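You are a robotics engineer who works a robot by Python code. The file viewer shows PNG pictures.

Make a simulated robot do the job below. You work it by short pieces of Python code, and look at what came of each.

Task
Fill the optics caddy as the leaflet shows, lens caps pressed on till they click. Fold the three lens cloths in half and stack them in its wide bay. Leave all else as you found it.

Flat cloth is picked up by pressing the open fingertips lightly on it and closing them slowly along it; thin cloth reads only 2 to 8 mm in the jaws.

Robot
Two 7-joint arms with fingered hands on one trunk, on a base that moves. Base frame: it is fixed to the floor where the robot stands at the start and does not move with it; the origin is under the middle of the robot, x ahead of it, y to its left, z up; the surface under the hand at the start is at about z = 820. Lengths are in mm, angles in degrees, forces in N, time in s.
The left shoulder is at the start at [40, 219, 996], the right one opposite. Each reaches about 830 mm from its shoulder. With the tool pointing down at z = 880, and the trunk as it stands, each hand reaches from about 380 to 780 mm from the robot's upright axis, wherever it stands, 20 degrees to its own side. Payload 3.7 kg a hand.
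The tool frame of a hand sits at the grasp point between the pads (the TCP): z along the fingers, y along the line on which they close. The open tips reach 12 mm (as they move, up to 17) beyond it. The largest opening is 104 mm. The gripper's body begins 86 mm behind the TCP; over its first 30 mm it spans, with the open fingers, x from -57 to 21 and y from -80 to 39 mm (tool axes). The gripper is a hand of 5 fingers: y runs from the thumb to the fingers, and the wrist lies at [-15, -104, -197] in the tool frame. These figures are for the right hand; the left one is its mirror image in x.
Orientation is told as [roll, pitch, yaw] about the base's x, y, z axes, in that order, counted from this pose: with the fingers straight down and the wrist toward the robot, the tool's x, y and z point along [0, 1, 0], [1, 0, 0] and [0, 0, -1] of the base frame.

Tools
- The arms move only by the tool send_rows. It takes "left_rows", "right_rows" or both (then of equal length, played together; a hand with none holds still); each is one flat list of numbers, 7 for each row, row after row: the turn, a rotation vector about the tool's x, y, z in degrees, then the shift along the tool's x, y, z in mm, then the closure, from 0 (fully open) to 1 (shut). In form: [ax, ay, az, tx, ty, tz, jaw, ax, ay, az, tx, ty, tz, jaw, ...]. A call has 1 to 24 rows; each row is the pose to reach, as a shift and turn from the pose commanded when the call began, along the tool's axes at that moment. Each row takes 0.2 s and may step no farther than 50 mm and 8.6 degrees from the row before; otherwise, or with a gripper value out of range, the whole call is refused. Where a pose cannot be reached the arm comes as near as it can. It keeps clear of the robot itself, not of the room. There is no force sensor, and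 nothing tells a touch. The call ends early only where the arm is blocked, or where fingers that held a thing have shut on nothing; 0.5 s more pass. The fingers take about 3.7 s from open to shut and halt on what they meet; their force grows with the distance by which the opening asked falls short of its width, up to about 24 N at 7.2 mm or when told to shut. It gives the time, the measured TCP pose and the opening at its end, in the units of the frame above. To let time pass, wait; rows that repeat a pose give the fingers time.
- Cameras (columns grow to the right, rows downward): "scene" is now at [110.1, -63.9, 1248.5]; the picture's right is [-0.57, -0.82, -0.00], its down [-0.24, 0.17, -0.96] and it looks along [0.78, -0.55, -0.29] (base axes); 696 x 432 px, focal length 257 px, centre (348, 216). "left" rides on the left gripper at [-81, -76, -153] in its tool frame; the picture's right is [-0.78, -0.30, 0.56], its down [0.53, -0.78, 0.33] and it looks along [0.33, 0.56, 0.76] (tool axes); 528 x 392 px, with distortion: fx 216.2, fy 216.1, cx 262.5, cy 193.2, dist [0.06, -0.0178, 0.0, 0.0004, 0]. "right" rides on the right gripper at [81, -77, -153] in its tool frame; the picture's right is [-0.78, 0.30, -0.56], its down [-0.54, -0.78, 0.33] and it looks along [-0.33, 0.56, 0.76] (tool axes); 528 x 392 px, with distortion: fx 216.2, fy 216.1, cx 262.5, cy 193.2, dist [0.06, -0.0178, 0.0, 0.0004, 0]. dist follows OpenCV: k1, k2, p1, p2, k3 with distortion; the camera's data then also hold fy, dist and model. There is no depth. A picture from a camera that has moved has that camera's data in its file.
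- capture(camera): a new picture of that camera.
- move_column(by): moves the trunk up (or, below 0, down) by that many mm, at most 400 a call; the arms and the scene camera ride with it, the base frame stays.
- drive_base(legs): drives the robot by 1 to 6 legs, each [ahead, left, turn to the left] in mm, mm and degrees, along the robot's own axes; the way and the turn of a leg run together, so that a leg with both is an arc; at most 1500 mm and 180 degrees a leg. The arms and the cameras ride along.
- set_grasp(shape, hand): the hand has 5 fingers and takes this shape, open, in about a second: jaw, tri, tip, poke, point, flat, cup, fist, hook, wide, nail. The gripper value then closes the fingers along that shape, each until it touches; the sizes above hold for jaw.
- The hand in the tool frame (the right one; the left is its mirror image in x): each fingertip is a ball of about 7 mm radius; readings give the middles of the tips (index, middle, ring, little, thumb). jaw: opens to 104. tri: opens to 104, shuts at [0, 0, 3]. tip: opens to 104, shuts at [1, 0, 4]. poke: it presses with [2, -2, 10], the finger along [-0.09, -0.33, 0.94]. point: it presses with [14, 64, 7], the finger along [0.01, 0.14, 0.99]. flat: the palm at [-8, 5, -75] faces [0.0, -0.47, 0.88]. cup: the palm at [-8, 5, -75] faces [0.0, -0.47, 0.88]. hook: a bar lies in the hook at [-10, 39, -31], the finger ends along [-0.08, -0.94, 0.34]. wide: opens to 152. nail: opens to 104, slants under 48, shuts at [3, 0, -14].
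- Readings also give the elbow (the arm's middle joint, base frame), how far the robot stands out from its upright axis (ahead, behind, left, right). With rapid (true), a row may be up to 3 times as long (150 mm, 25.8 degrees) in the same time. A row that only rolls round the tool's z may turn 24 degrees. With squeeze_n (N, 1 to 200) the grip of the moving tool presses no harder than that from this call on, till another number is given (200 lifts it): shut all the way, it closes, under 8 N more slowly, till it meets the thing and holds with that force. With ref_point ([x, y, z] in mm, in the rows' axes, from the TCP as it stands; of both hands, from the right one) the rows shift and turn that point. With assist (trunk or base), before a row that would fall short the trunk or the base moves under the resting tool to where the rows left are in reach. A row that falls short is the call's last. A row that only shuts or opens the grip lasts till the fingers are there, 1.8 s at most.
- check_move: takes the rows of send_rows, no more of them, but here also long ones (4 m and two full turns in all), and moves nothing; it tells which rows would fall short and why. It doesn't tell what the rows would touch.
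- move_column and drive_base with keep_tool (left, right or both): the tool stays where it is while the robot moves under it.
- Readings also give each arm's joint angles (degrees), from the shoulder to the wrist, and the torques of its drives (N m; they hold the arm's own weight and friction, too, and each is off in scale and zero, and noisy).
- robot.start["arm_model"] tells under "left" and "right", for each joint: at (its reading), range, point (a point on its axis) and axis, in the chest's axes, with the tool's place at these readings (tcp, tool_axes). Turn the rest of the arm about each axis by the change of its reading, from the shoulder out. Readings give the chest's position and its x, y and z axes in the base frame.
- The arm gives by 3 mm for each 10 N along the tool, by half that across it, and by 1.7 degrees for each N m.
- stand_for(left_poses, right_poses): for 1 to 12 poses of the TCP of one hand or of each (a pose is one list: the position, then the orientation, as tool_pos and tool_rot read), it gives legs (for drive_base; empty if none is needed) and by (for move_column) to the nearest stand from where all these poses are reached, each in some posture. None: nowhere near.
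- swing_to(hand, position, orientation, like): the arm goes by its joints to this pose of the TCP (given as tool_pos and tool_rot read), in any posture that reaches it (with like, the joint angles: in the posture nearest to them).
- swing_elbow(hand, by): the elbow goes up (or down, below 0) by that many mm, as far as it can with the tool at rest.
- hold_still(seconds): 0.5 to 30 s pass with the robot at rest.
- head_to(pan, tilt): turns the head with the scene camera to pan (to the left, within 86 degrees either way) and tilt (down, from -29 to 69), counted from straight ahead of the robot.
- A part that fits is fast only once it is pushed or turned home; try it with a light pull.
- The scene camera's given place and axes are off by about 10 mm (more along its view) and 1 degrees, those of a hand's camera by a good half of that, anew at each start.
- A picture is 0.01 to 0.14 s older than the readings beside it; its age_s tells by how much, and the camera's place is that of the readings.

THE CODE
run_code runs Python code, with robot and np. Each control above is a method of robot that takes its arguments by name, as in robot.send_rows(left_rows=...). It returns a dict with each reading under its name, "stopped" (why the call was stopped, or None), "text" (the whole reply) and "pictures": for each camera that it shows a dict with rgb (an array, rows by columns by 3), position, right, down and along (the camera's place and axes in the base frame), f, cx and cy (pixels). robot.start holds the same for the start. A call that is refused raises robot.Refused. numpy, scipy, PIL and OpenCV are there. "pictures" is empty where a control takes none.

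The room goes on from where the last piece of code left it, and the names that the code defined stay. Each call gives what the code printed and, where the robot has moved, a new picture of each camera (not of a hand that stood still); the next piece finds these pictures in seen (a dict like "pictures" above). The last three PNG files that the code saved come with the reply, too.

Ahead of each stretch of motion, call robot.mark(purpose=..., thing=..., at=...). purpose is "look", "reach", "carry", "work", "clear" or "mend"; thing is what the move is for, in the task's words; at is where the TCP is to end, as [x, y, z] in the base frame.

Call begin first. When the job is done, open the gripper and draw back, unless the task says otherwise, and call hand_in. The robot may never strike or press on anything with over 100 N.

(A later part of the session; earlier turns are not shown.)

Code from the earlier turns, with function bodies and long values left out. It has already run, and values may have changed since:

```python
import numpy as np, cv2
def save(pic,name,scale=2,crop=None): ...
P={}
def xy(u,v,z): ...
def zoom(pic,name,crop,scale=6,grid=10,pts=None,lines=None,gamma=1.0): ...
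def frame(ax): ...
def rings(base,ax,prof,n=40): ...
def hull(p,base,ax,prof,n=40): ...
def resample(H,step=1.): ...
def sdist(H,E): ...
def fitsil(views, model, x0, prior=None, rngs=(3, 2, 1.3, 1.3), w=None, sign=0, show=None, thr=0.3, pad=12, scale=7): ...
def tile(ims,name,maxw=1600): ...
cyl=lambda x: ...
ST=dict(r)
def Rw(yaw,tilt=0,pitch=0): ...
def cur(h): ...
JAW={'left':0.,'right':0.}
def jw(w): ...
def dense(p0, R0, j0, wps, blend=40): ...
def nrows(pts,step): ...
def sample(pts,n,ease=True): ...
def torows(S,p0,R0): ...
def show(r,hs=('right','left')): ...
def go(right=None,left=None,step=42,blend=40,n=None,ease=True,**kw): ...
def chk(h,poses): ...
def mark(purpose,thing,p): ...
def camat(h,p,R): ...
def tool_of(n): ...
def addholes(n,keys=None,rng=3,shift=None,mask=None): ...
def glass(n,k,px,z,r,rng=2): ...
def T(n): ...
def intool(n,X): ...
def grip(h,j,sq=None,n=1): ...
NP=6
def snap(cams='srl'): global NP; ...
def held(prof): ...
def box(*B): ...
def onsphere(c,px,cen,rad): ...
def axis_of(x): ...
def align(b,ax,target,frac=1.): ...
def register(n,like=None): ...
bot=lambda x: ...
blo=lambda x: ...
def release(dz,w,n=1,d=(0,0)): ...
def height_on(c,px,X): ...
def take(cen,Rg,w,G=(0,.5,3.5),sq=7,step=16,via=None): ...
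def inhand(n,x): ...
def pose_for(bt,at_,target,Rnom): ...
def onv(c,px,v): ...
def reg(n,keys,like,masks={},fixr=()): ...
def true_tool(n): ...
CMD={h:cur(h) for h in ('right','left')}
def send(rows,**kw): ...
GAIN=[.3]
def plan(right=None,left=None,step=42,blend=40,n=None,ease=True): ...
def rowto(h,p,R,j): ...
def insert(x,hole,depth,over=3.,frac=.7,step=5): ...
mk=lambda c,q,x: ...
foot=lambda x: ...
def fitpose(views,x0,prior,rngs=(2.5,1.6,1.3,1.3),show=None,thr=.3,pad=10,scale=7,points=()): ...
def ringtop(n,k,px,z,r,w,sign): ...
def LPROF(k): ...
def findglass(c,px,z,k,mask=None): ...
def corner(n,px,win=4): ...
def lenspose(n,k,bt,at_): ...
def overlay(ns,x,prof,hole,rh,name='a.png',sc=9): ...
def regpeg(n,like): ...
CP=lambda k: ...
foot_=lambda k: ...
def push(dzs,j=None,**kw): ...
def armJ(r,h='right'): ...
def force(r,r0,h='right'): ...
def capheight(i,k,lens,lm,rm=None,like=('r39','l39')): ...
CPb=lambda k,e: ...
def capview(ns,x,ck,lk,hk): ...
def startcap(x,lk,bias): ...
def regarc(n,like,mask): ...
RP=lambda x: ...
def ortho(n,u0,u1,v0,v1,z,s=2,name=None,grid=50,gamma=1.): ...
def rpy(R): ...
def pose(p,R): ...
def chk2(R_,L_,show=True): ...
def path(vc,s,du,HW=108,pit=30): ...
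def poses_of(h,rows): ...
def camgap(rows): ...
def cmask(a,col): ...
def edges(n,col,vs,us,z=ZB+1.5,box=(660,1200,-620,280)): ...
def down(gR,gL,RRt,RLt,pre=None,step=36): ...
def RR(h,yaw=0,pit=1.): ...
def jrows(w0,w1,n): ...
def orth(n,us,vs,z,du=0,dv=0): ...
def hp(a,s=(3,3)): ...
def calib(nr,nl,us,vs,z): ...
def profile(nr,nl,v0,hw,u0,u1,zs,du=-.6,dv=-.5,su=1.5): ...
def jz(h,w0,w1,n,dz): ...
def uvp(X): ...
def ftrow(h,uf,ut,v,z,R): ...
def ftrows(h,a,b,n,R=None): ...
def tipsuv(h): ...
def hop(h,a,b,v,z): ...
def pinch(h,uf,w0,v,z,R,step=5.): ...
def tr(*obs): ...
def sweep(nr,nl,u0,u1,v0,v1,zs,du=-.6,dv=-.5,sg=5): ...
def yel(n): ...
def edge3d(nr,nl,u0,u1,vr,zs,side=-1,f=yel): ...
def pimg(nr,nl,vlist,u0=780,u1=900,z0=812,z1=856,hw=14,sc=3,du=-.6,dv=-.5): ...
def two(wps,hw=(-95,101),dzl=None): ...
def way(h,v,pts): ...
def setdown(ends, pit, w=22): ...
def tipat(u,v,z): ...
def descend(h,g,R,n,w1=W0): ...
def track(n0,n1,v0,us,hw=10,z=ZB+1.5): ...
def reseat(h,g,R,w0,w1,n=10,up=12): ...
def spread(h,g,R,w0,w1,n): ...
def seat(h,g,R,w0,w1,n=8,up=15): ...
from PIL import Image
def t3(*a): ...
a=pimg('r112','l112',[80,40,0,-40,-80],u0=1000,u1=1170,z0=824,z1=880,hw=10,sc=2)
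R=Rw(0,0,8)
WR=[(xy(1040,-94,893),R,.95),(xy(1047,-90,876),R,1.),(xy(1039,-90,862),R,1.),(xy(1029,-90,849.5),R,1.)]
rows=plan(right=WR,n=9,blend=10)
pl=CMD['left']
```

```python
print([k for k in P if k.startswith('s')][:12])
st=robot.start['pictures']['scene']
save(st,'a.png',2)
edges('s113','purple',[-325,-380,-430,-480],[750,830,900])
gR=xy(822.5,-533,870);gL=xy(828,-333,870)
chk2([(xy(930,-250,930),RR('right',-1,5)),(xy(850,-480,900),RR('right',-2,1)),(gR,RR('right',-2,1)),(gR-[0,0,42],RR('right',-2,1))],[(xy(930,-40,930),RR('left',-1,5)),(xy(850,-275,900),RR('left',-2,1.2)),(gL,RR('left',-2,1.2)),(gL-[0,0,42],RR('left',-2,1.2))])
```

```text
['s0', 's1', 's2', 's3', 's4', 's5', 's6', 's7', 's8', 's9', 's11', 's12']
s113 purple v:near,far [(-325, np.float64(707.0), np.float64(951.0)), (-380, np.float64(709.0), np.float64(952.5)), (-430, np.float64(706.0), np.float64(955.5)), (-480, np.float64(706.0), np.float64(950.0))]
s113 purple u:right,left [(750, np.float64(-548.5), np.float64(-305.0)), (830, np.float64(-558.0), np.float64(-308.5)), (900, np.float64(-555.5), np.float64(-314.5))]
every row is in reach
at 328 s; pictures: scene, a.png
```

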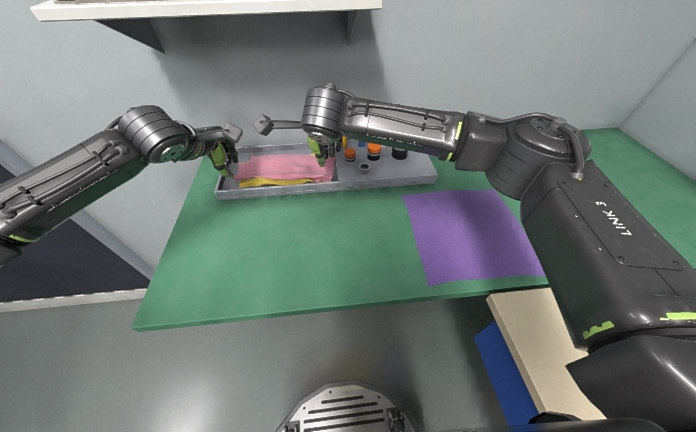

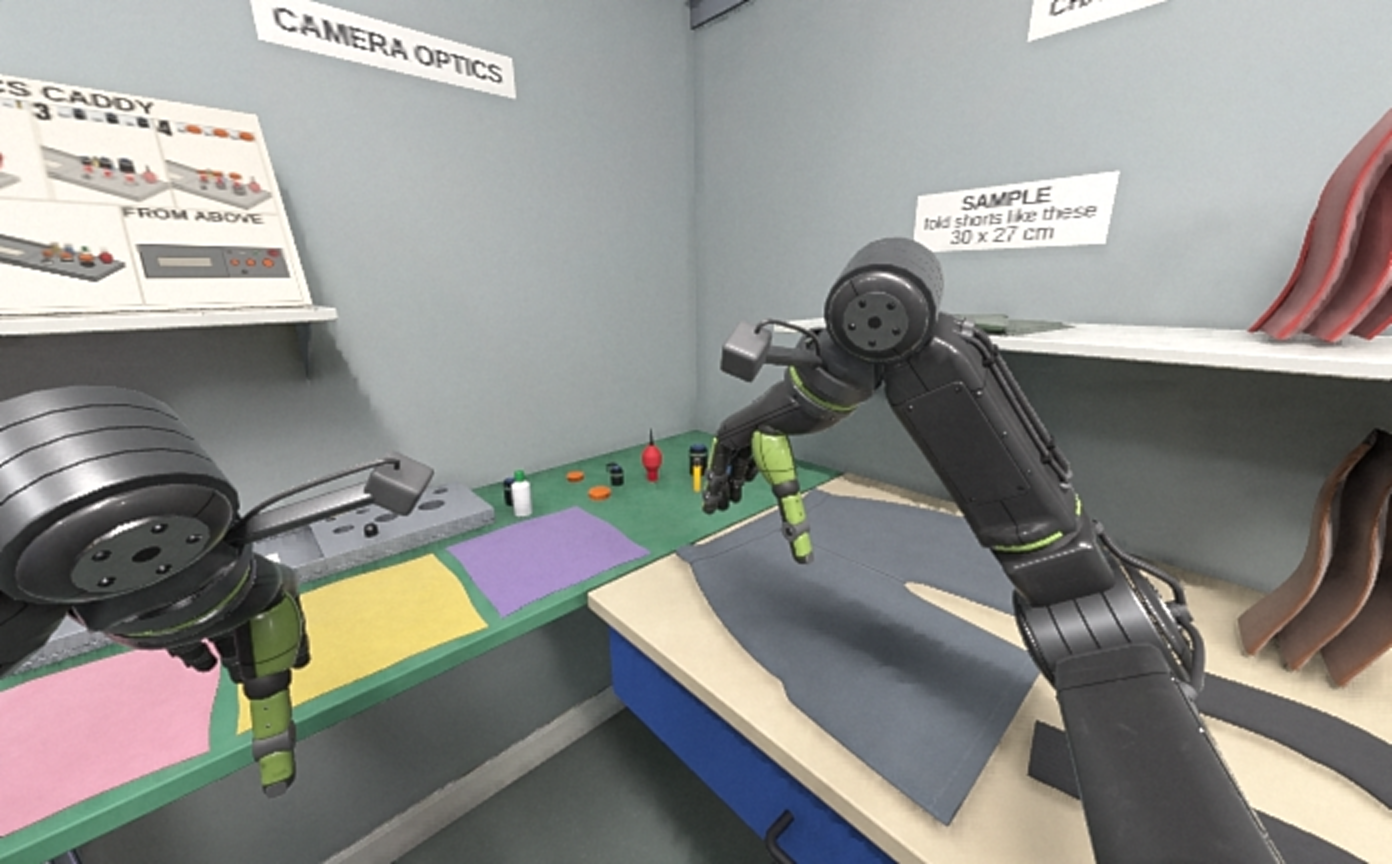

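```python
W0=53
RRr=RR('right',-2,1.0);RRl=RR('left',-2,1.2)
WR=[(xy(925,-200,925),RR('right',-1,5),jw(25)),(xy(835,-470,905),RRr,jw(W0)),(xy(822.5,-533,868),RRr,jw(W0))]
WL=[(xy(930,10,925),RR('left',-1,6),jw(38)),(xy(842,-262,905),RRl,jw(W0)),(xy(828,-333,868),RRl,jw(W0))]
rows=plan(WR,WL,step=38,blend=70)
print(len(rows['right']),camgap(rows),np.round(rows['right'][:,6],2))
mark('reach','purple lens cloth',WR[-1][0])
assert min(camgap(rows))>44
r=send(rows)
snap('srl')
tile([ortho(n%NP,680,980,-590,-280,821,2.4,None) for n in('r%d','l%d')],'b.png')
for n in('r%d','l%d','s%d'): edges(n%NP,'purple',[-325,-335,-350,-430,-515,-530,-540],[750,800,860,900])
print(tipsuv('right'),tipsuv('left'))
```

```text
15 [56, 57, 58, 58, 57, 57, 57, 57, 56, 56, 56, 56, 56, 55, 54] [0.9 0.8 0.8 0.8 0.7 0.7 0.7 0.6 0.6 0.6 0.5 0.5 0.5 0.5 0.5]
t 332.6 stopped None
 right uv [ 821.6 -533.2  868. ] rot [3.2, -1.2, 6.7] w 51.8 elbow [ 433.2 -640.1 1094. ] q [79.7, 93.1, -85.7, 114.7, 72.1, -48.7, 30.9]
 left uv [ 828.3 -333.6  867.4] rot [-2.7, -1.1, 6.5] w 51.8 elbow [ 723.4   -9.  1057. ] q [82.9, -19.3, -88.8, 75.2, 44.3, -90.7, 92.7] chestz 1092
["left joints allow a turn about the tool's z of: [130.0, -10.0]", "right joints allow a turn about the tool's z of: [150.0, -180.0]"]
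  right meas-cmd [-0.9 -0.2 -0. ] [0.22, -0.18, 0.2]
  left meas-cmd [ 0.3 -0.6 -0.6] [0.29, 0.13, 0.01]
pictures 114
r114 purple v:near,far [(-325, np.float64(841.0), np.float64(953.0)), (-335, np.float64(828.0), np.float64(953.5)), (-350, np.float64(808.5), np.float64(953.5)), (-430, np.float64(706.0), np.float64(957.5)), (-515, np.float64(708.5), np.float64(946.5)), (-530, np.float64(710.5), np.float64(945.5)), (-540, np.float64(712.5), np.float64(945.5))]
r114 purple u:right,left [(750, np.float64(-550.0), np.float64(-396.0)), (800, np.float64(-548.5), np.float64(-357.0)), (860, np.float64(-560.5), np.float64(-311.5)), (900, np.float64(-542.0), np.float64(-317.5))]
l114 purple v:near,far [(-325, np.float64(712.0), np.float64(948.0)), (-335, np.float64(709.5), np.float64(948.5)), (-350, np.float64(707.5), np.float64(948.5)), (-430, np.float64(703.5), np.float64(952.5)), (-515, np.float64(791.5), np.float64(942.0)), (-530, np.float64(808.5), np.float64(941.0)), (-540, np.float64(820.0), np.float64(941.0))]
l114 purple u:right,left [(750, np.float64(-479.0), np.float64(-304.0)), (800, np.float64(-522.5), np.float64(-311.0)), (860, np.float64(-558.0), np.float64(-311.5)), (900, np.float64(-556.0), np.float64(-327.5))]
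s114 purple v:near,far [(-325, np.float64(707.0), np.float64(896.5)), (-335, np.float64(708.5), np.float64(895.5)), (-350, np.float64(709.5), np.float64(896.5)), (-430, np.float64(706.0), np.float64(867.0)), (-515, np.float64(702.5), np.float64(871.5)), (-530, np.float64(700.0), np.float64(881.0)), (-540, np.float64(698.5), np.float64(885.5))]
s114 purple u:right,left [(750, np.float64(-548.5), np.float64(-305.0)), (800, np.float64(-555.5), np.float64(-306.5)), (860, np.float64(-558.5), np.float64(-312.0)), (900, np.float64(-555.5), np.float64(-551.0))]
[[854.5, -528.4, 864.5], [855.1, -544.8, 864.0], [787.6, -531.7, 864.8]] [[860.3, -340.5, 864.7], [862.0, -323.7, 862.9], [794.4, -333.2, 864.2]]
at 333 s; pictures: scene, right, left, b.png
```

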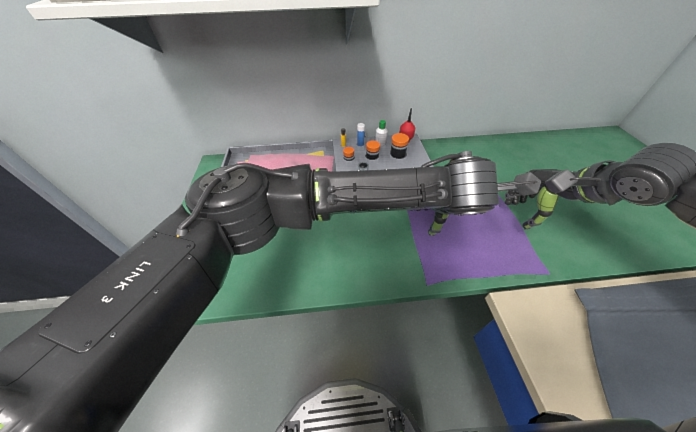

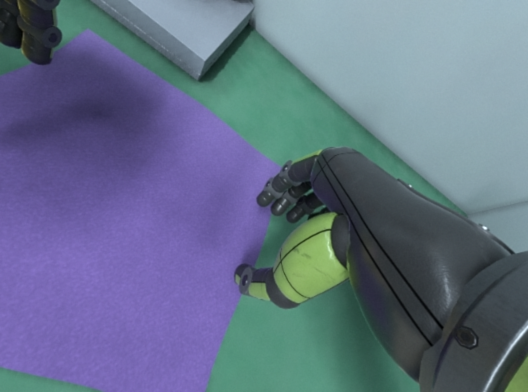

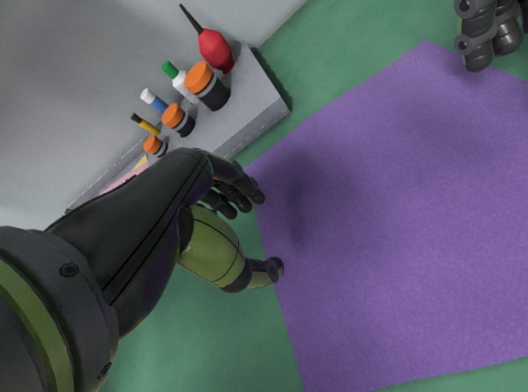

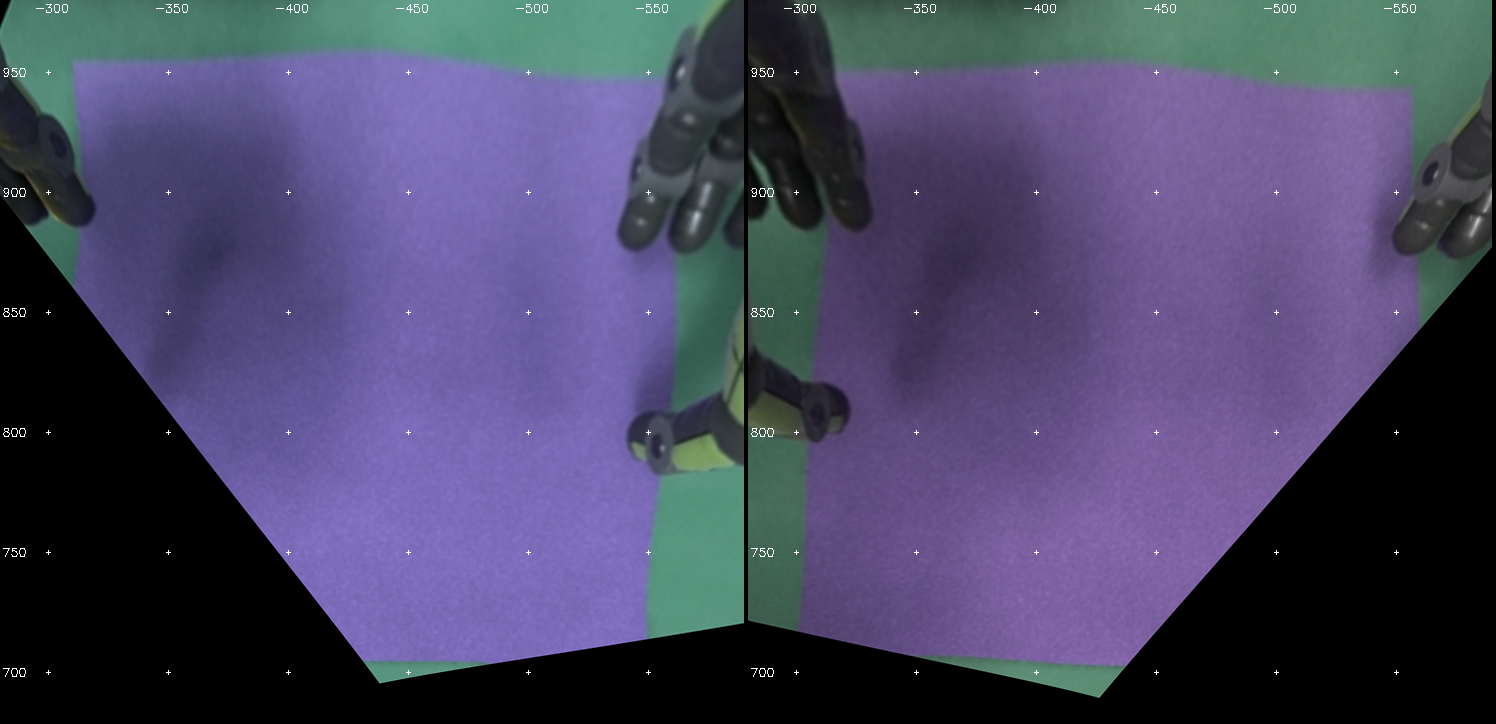

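```python
gR=xy(823,-533,828);gL=xy(827.5,-334,828.5);GAIN[0]=0
rows={'right':seat('right',gR,RRr,W0,W0,n=2,up=15),'left':seat('left',gL,RRl,W0,W0,n=2,up=15)}
mark('reach','purple lens cloth',gR)
r=send(rows,squeeze_n=200);print(tipsuv('right'),tipsuv('left'))
print(np.round(ST['right_fingertips'],1).tolist());print(np.round(ST['left_fingertips'],1).tolist())
```

```text
t 334.1 stopped None
 right uv [ 822.8 -532.5  831.9] rot [3.1, -1.1, 6.2] w 52.1 elbow [ 441.2 -640.4 1091.9] q [75.5, 91.5, -88.8, 113.1, 66.5, -42.7, 34.9]
 left uv [ 827.3 -333.4  833.2] rot [-2.9, -1.0, 6.6] w 52.1 elbow [ 720.6   -9.7 1041.8] q [79.7, -19.4, -92.6, 73.7, 42.4, -87.2, 94.5] chestz 1094
["left joints allow a turn about the tool's z of: [120.0, -10.0]", "right joints allow a turn about the tool's z of: [140.0, -180.0]"]
  right meas-cmd [-0.2  0.5  3.9] [0.11, -0.09, -0.3]
  left meas-cmd [-0.2  0.6  4.7] [0.08, 0.21, 0.1]
[[855.7, -528.0, 828.3], [855.7, -544.1, 829.5], [789.6, -532.7, 828.3]] [[859.3, -340.3, 830.5], [861.8, -324.1, 829.8], [794.1, -332.3, 829.6]]
[[5.6, 32.6, 4.5], [-10.4, 33.3, 2.5], [-27.5, 33.9, -0.5], [-43.0, 36.4, -11.7], [-1.7, -33.3, 2.9]]
[[-5.6, 32.2, 3.6], [10.7, 34.1, 3.5], [28.6, 34.2, 0.2], [43.3, 35.7, -11.7], [0.2, -33.3, 3.0]]
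at 334 s; pictures: scene, right, left
```

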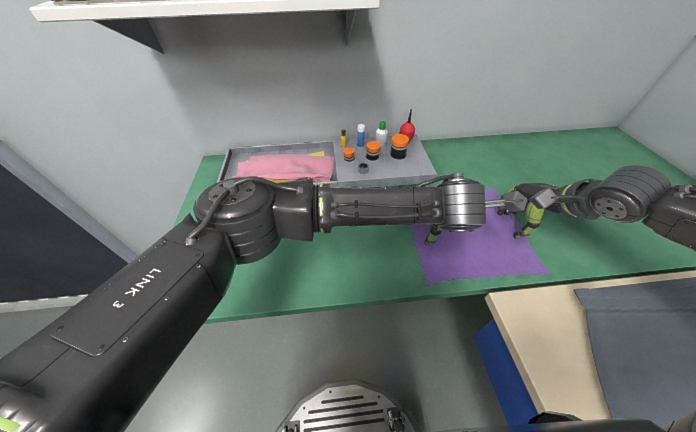

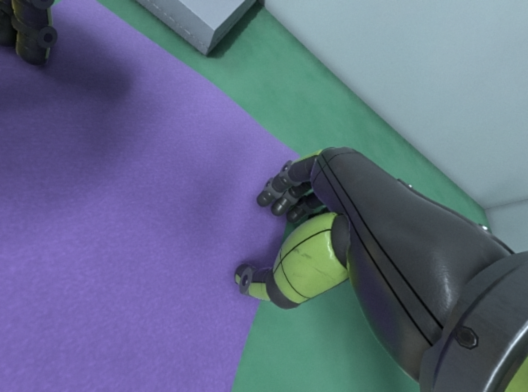

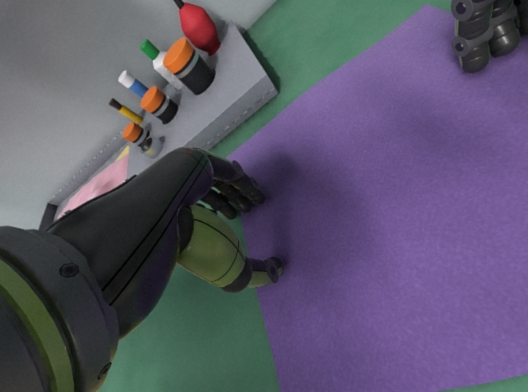

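```python
snap('rl');n0=NP
rows={'right':jrows(W0,32,5),'left':jrows(W0,32,5)}
rows['right'][:,5]=-.4;rows['left'][:,5]=-1.
mark('work','purple lens cloth',gR)
r=send(rows);print(tipsuv('right'),tipsuv('left'))
snap('srl')
for n in('r%d'%n0,'r%d'%NP,'l%d'%n0,'l%d'%NP,'s%d'%n0,'s%d'%NP): edges(n,'purple',[-335,-350,-430,-515,-530],[])
tile([ortho(n%NP,680,980,-590,-280,821,2.4,None) for n in('r%d','l%d')],'b.png')
```

```text
pictures 115
t 337.3 stopped None
 right uv [ 825.3 -532.4  831.9] rot [3.1, -1.6, 6.6] w 31.4 elbow [ 441.2 -640.4 1091.9] q [75.4, 91.5, -88.9, 113.2, 66.2, -42.0, 34.9]
 left uv [ 829.4 -333.7  831.6] rot [-2.9, -1.5, 6.5] w 27.1 elbow [ 720.4   -9.6 1041.1] q [79.6, -19.4, -93.0, 74.0, 41.7, -87.1, 94.8] chestz 1094
["left joints allow a turn about the tool's z of: [120.0, -10.0]", "right joints allow a turn about the tool's z of: [140.0, -180.0]"]
  right meas-cmd [2.3 0.6 3.5] [0.17, -0.58, 0.1]
  left meas-cmd [1.9 0.3 2.1] [0.13, -0.29, 0.0]
[[847.0, -527.3, 828.8], [853.5, -544.0, 828.0], [808.6, -532.5, 829.3]] [[845.8, -340.1, 829.4], [850.3, -323.4, 829.4], [818.6, -334.3, 831.5]]
pictures 116
r115 purple v:near,far [(-335, np.float64(845.0), np.float64(952.5)), (-350, np.float64(825.5), np.float64(953.0)), (-430, np.float64(721.0), np.float64(957.0)), (-515, np.float64(718.5), np.float64(946.0)), (-530, np.float64(721.0), np.float64(945.0))]
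r115 purple u:right,left []
r116 purple v:near,far [(-335, np.float64(846.5), np.float64(941.5)), (-350, np.float64(827.0), np.float64(942.0)), (-430, np.float64(728.0), np.float64(950.0)), (-515, np.float64(725.0), np.float64(942.5)), (-530, np.float64(723.5), np.float64(942.5))]
r116 purple u:right,left []
l115 purple v:near,far [(-335, np.float64(717.0), np.float64(947.5)), (-350, np.float64(713.5), np.float64(948.0)), (-430, np.float64(706.0), np.float64(951.5)), (-515, np.float64(803.5), np.float64(941.0)), (-530, np.float64(820.5), np.float64(941.0))]
l115 purple u:right,left []
l116 purple v:near,far [(-335, np.float64(730.5), np.float64(937.0)), (-350, np.float64(731.0), np.float64(937.5)), (-430, np.float64(726.5), np.float64(945.5)), (-515, np.float64(805.5), np.float64(938.0)), (-530, np.float64(822.5), np.float64(938.5))]
l116 purple u:right,left []
Traceback (most recent call last):
  File "code179", line 7, in <module>
    for n in('r%d'%n0,'r%d'%NP,'l%d'%n0,'l%d'%NP,'s%d'%n0,'s%d'%NP): edges(n,'purple',[-335,-350,-430,-515,-530],[])
                                                                     ~~~~~^^^^^^^^^^^^^^^^^^^^^^^^^^^^^^^^^^^^^^^^^^
  File "code108", line 10, in edges
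    a=ortho(n,*box,z,2,grid=0);m=cmask(a,col);u0,u1,v0,v1=box
  File "code102", line 2, in ortho
    c=T(n);us=np.arange(u1,u0,-1/s);vs=np.arange(v1,v0,-1/s);UU,VV=np.meshgrid(us,vs,indexing='ij')
  File "code20", line 2, in T
    def T(n): return adj(P[n],D[n[0]])   # camera with mount fix only: the arm's own frame
                         ~^^^
KeyError: 's115'
at 337 s; pictures: scene, right, left
```

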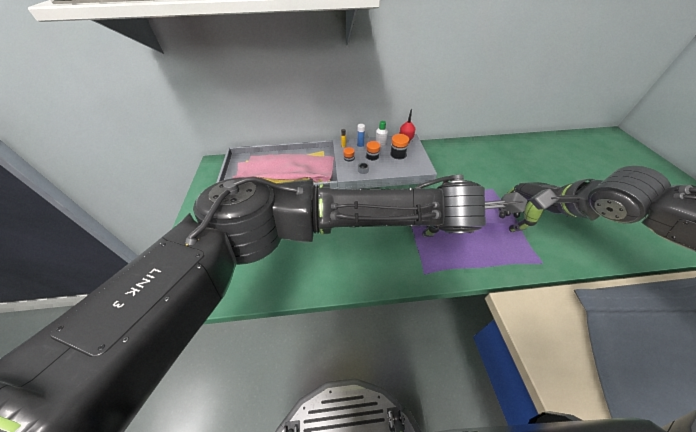

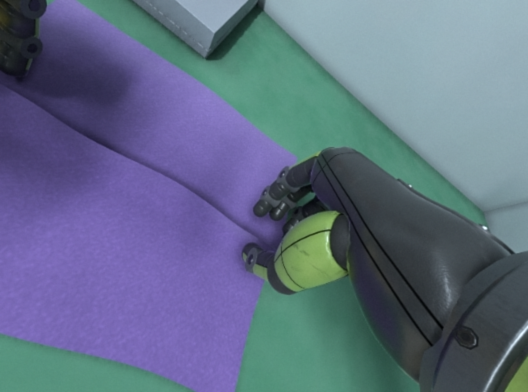

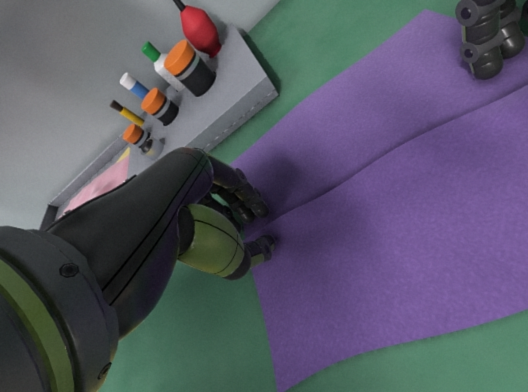

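```python
for n in('s114','s116'): edges(n,'purple',[-335,-350,-430,-515,-530],[])
tile([ortho(n%NP,680,980,-590,-280,821,2.4,None,gamma=.8) for n in('r%d','l%d')],'b.png')
Image.fromarray(pimg('r116','l116',[-370,-400,-440,-490],u0=780,u1=880,hw=12,du=4.5,dv=-1.5)).save('a.png')
```

```text
s114 purple v:near,far [(-335, np.float64(708.5), np.float64(895.5)), (-350, np.float64(709.5), np.float64(896.5)), (-430, np.float64(706.0), np.float64(867.0)), (-515, np.float64(702.5), np.float64(871.5)), (-530, np.float64(700.0), np.float64(881.0))]
s114 purple u:right,left []
s116 purple v:near,far [(-335, np.float64(732.0), np.float64(849.0)), (-350, np.float64(733.0), np.float64(817.5)), (-430, np.float64(729.5), np.float64(814.0)), (-515, np.float64(727.5), np.float64(876.0)), (-530, np.float64(725.5), np.float64(878.0))]
s116 purple u:right,left []
at 337 s; pictures: b.png, a.png
```

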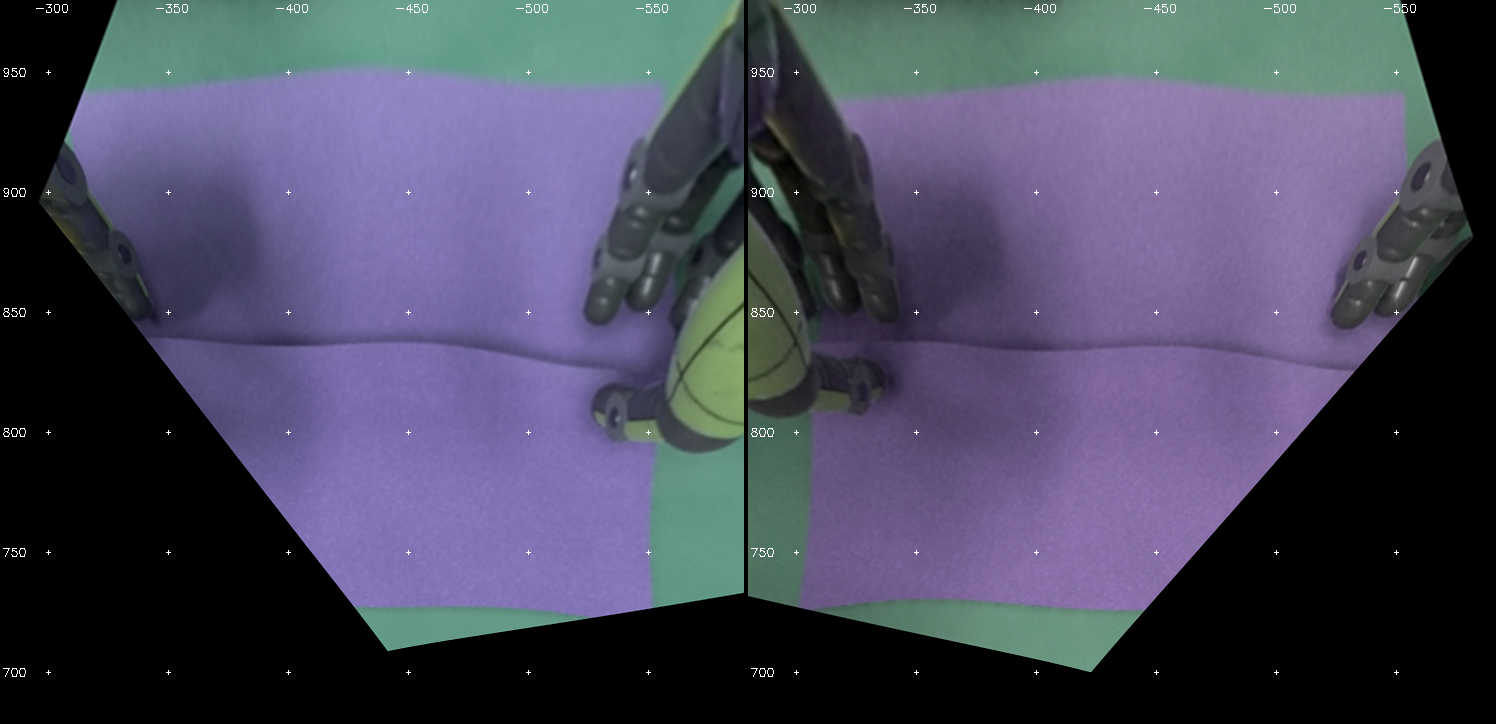

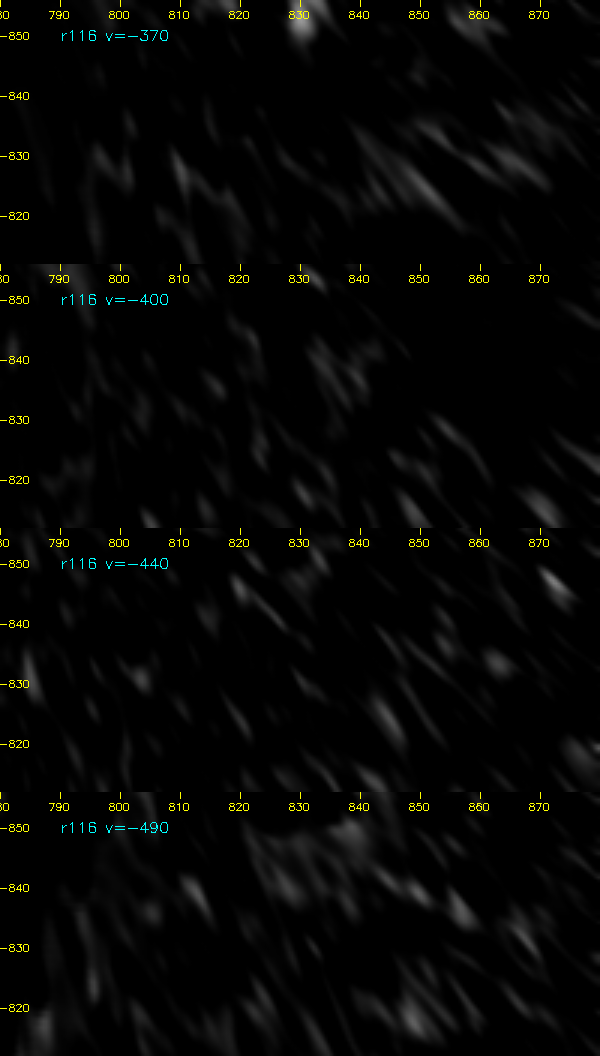

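```python
def calib2(nr,nl,us,vs,z,rng=7):
    A=hp(orth(nr,us,vs,z));best=[]
    for du in np.arange(-rng,rng+.1,.5):
        for dv in np.arange(-rng,rng+.1,.5):
            B=hp(orth(nl,us,vs,z,du,dv));best.append((float((A*B).sum()/np.sqrt((A*A).sum()*(B*B).sum())),du,dv))
    return max(best)
for us,vs in((np.arange(750,790,.5),np.arange(-460,-410,.5)),(np.arange(870,920,.5),np.arange(-470,-400,.5))):
    print(calib2('r116','l116',us,vs,821))
c=calib2('r115','l115',np.arange(800,850,.5),np.arange(-470,-400,.5),821);print(c)
Image.fromarray(pimg('r116','l116',[-385,-410,-440,-475],u0=780,u1=880,hw=14,du=c[1],dv=c[2])).save('a.png')
tile([zoom(P['r116'],None,(180,160,320,300),5.5,0,gamma=.7),zoom(P['l116'],None,(210,150,350,290),5.5,0,gamma=.6)],'b.png')
zoom(P['s116'],'c.png',(400,180,560,280),9,0,gamma=.8)
```

```text
(0.8456209897994995, np.float64(-1.5), np.float64(1.5))
(0.6199561357498169, np.float64(-2.5), np.float64(1.5))
(0.6886515021324158, np.float64(-2.0), np.float64(1.5))
at 337 s; pictures: a.png, b.png, c.png
```

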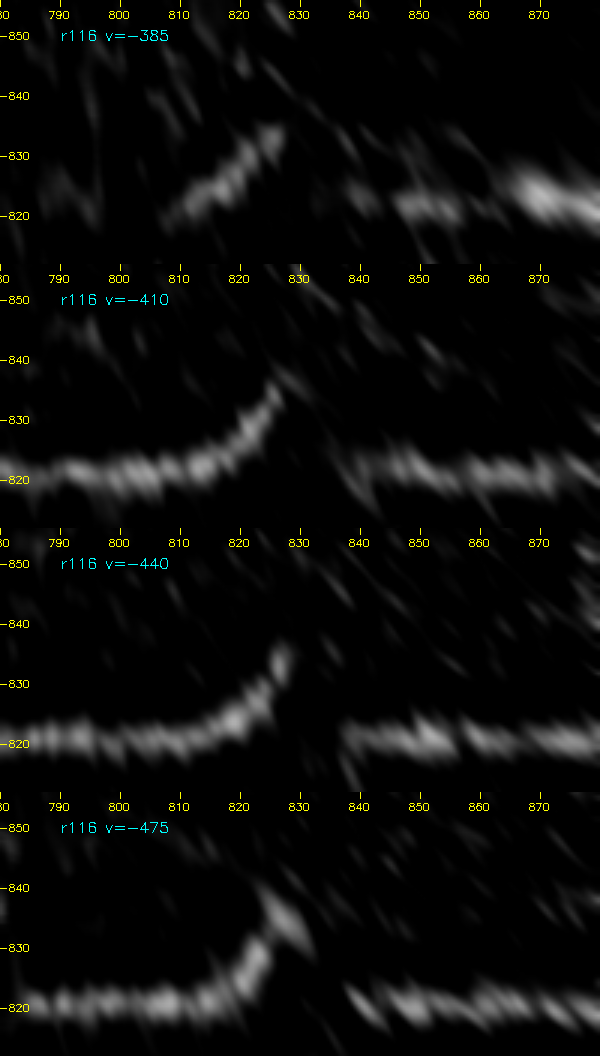

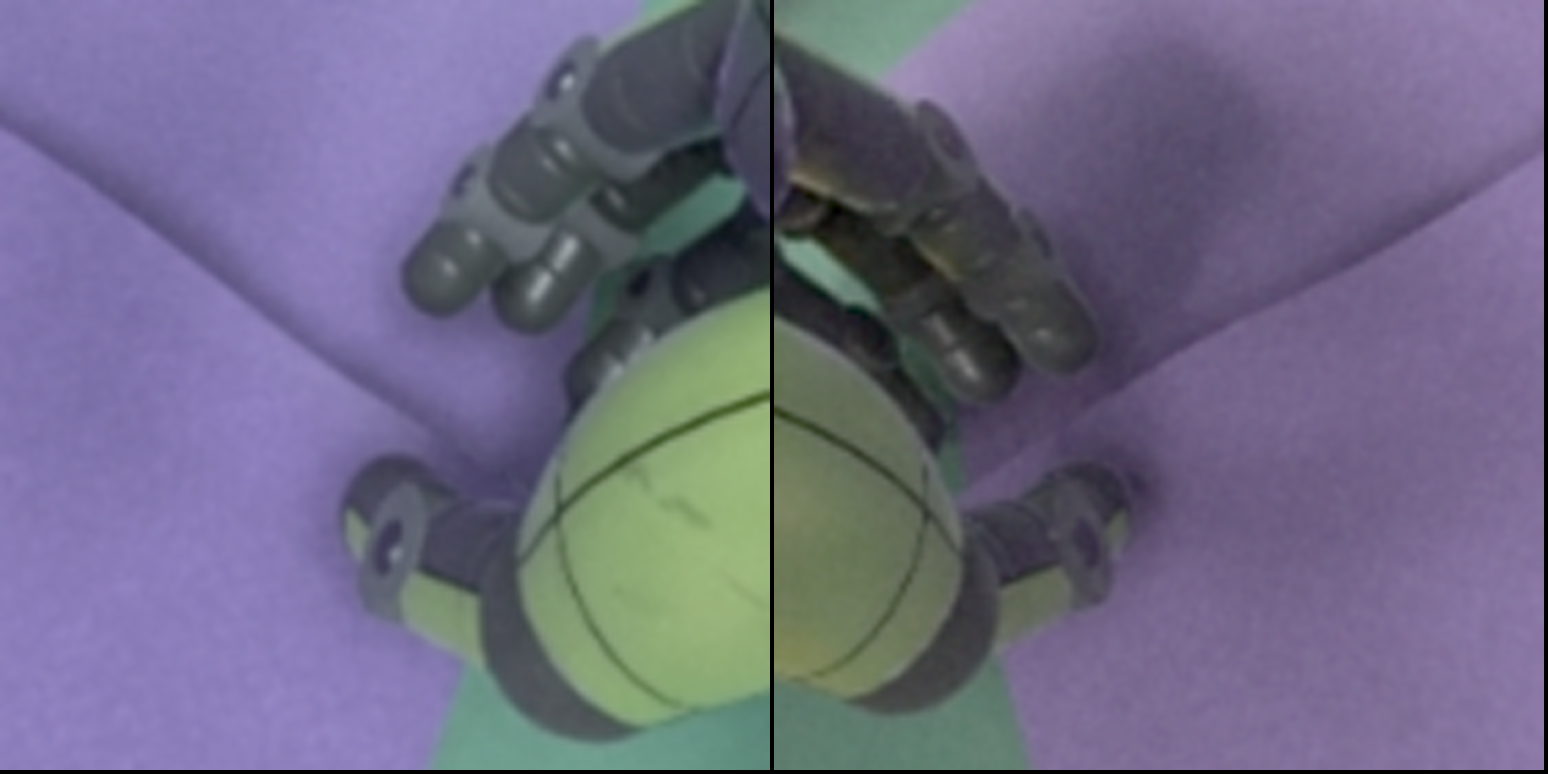

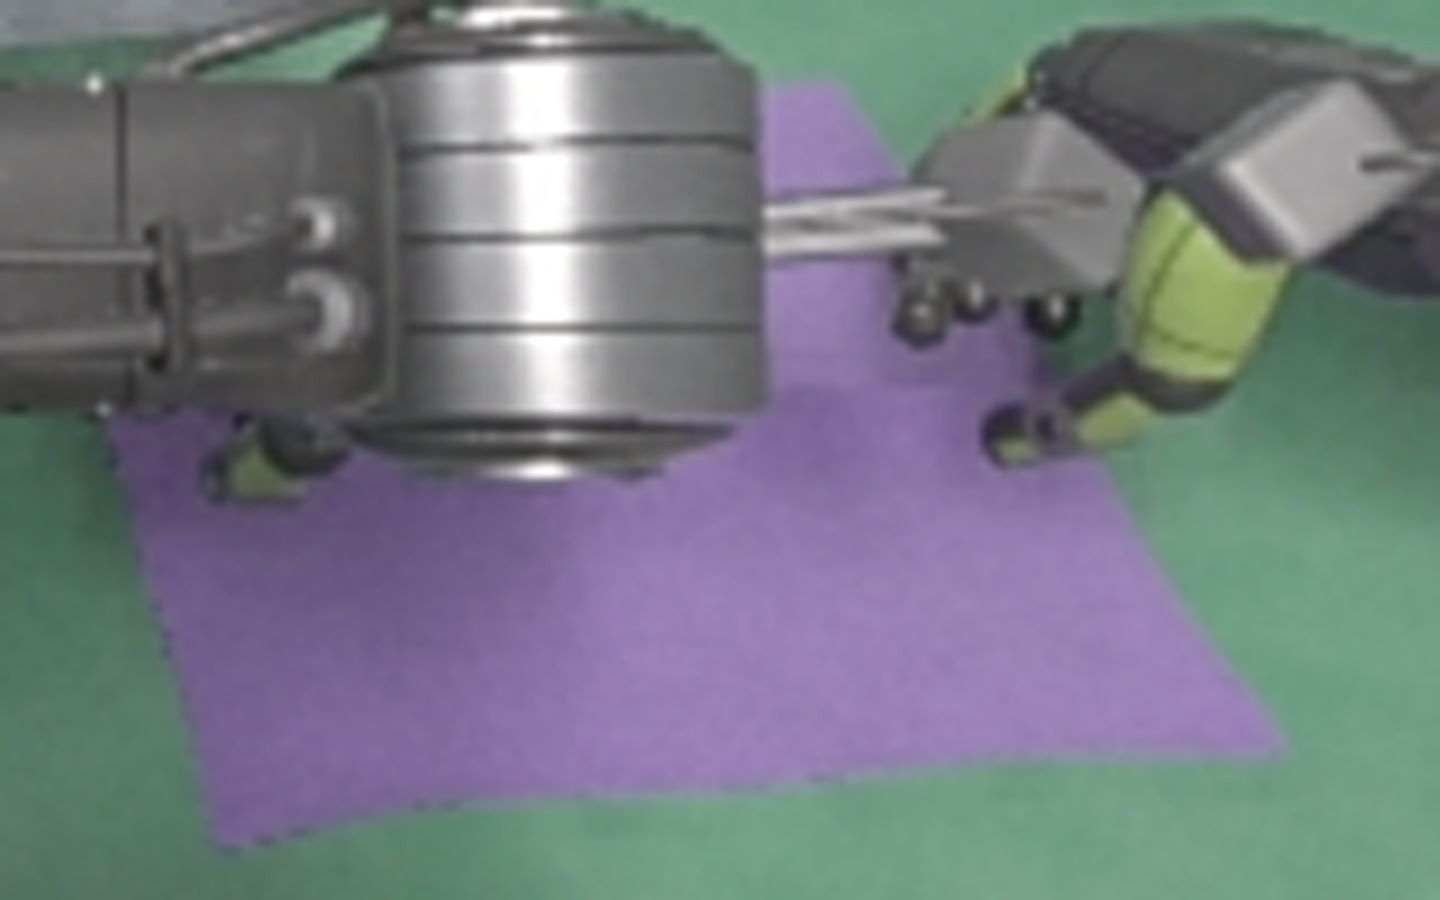

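```python
rows={'right':jrows(32,12,5),'left':jrows(31,12,5)}
r=send(rows);print(tipsuv('right'),tipsuv('left'))
snap('srl')
for n in('r%d'%NP,'l%d'%NP,'s%d'%NP): edges(n,'purple',[-335,-350,-430,-515,-530],[])
tile([zoom(P['r%d'%NP],None,(180,160,320,300),5.5,0,gamma=.7),zoom(P['l%d'%NP],None,(210,150,350,290),5.5,0,gamma=.6)],'b.png')
Image.fromarray(pimg('r%d'%NP,'l%d'%NP,[-385,-410,-440,-475],u0=780,u1=880,hw=14,du=-2,dv=1.5)).save('a.png')
```

```text
t 340.8 stopped None
 right uv [ 824.3 -532.3  831.3] rot [3.1, -1.4, 6.5] w 16.5 elbow [ 441.2 -640.4 1091.9] q [75.4, 91.5, -88.9, 113.1, 66.5, -42.2, 34.7]
 left uv [ 828.3 -333.2  831.4] rot [-2.9, -1.5, 6.5] w 10.2 elbow [ 720.6   -8.7 1041. ] q [79.6, -19.3, -93.0, 74.1, 41.8, -87.1, 94.9] chestz 1094
["left joints allow a turn about the tool's z of: [120.0, -10.0]", "right joints allow a turn about the tool's z of: [140.0, -180.0]"]
  right meas-cmd [1.3 0.7 2.9] [0.14, -0.39, 0.0]
  left meas-cmd [0.9 0.7 1.9] [0.13, -0.29, 0.0]
[[837.3, -526.7, 829.4], [843.8, -544.3, 827.9], [826.9, -530.1, 834.1]] [[838.3, -340.0, 829.0], [839.9, -322.5, 829.2], [825.6, -333.1, 831.2]]
pictures 117
r117 purple v:near,far [(-335, np.float64(867.5), np.float64(935.0)), (-350, np.float64(826.0), np.float64(935.5)), (-430, np.float64(731.5), np.float64(943.0)), (-515, np.float64(732.0), np.float64(934.0)), (-530, np.float64(730.5), np.float64(933.5))]
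r117 purple u:right,left []
l117 purple v:near,far [(-335, np.float64(730.5), np.float64(930.5)), (-350, np.float64(732.0), np.float64(931.0)), (-430, np.float64(730.0), np.float64(938.0)), (-515, np.float64(805.0), np.float64(929.5)), (-530, np.float64(822.0), np.float64(929.0))]
l117 purple u:right,left []
s117 purple v:near,far [(-335, np.float64(732.5), np.float64(826.0)), (-350, np.float64(734.0), np.float64(824.5)), (-430, np.float64(733.0), np.float64(814.5)), (-515, np.float64(733.5), np.float64(871.5)), (-530, np.float64(732.5), np.float64(870.5))]
s117 purple u:right,left []
at 341 s; pictures: scene, right, left, b.png, a.png
```

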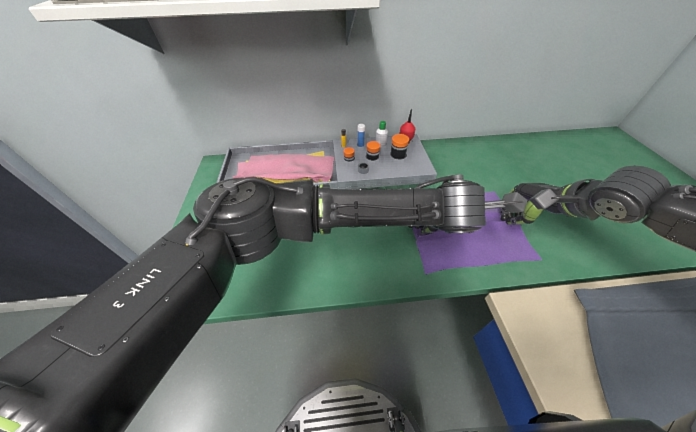

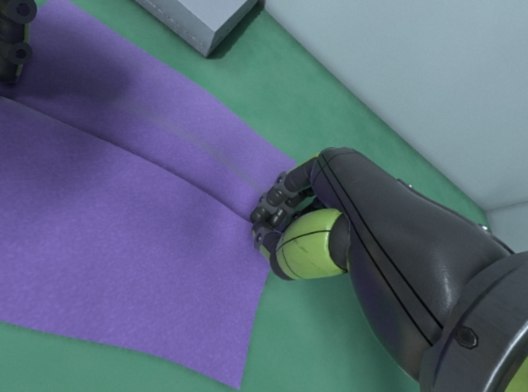

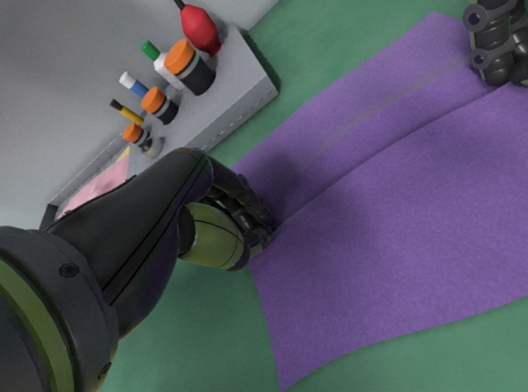

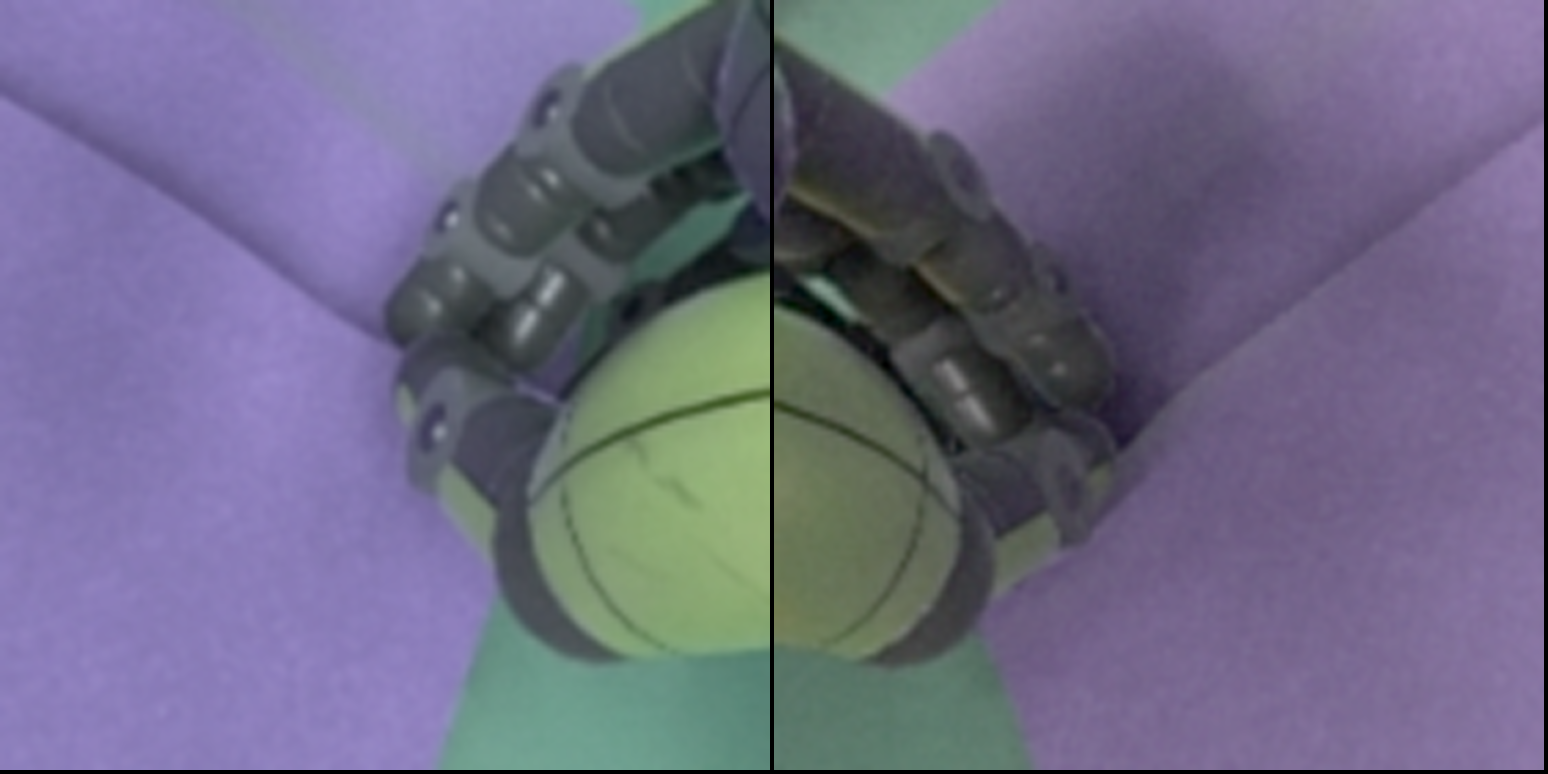

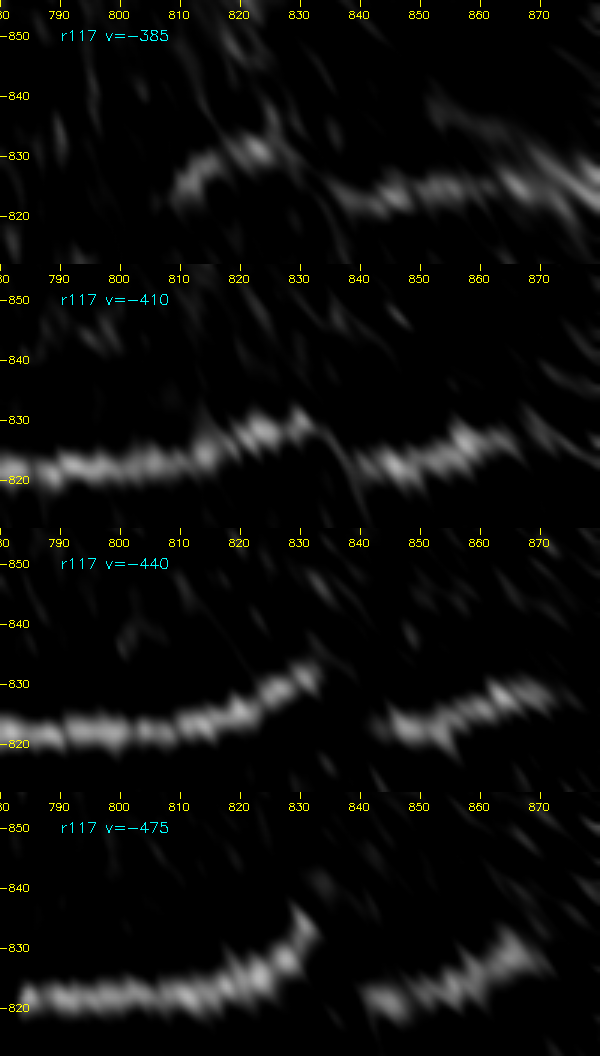

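```python
def enh(a):
    a=a.astype(np.float32);lo,hi=np.percentile(a,1),np.percentile(a,99.5);return (255*np.clip((a-lo)/(hi-lo),0,1)**.8).astype(np.uint8)
ims=[enh(zoom(P['r117'],None,(225,195,300,270),10,0)),enh(zoom(P['l117'],None,(230,195,305,270),10,0)),enh(zoom(P['r117'],None,(0,55,75,130),10,0)),enh(zoom(P['l117'],None,(453,45,528,120),10,0))]
tile(ims,'a.png')
zoom(P['s117'],'c.png',(400,180,560,280),9,0,gamma=.8)
print(np.round(ST['right_fingertips'],1).tolist());print(np.round(ST['left_fingertips'],1).tolist())
```

```text
[[5.9, 12.8, 2.5], [-11.5, 19.8, 3.3], [-28.0, 13.9, 0.6], [-43.2, 15.8, -11.8], [2.4, 2.6, -2.6]]
[[-6.3, 10.1, 3.0], [11.2, 11.1, 1.9], [28.4, 11.1, 0.3], [42.0, 12.9, -12.2], [0.0, -2.8, 0.1]]
at 341 s; pictures: a.png, c.png
```

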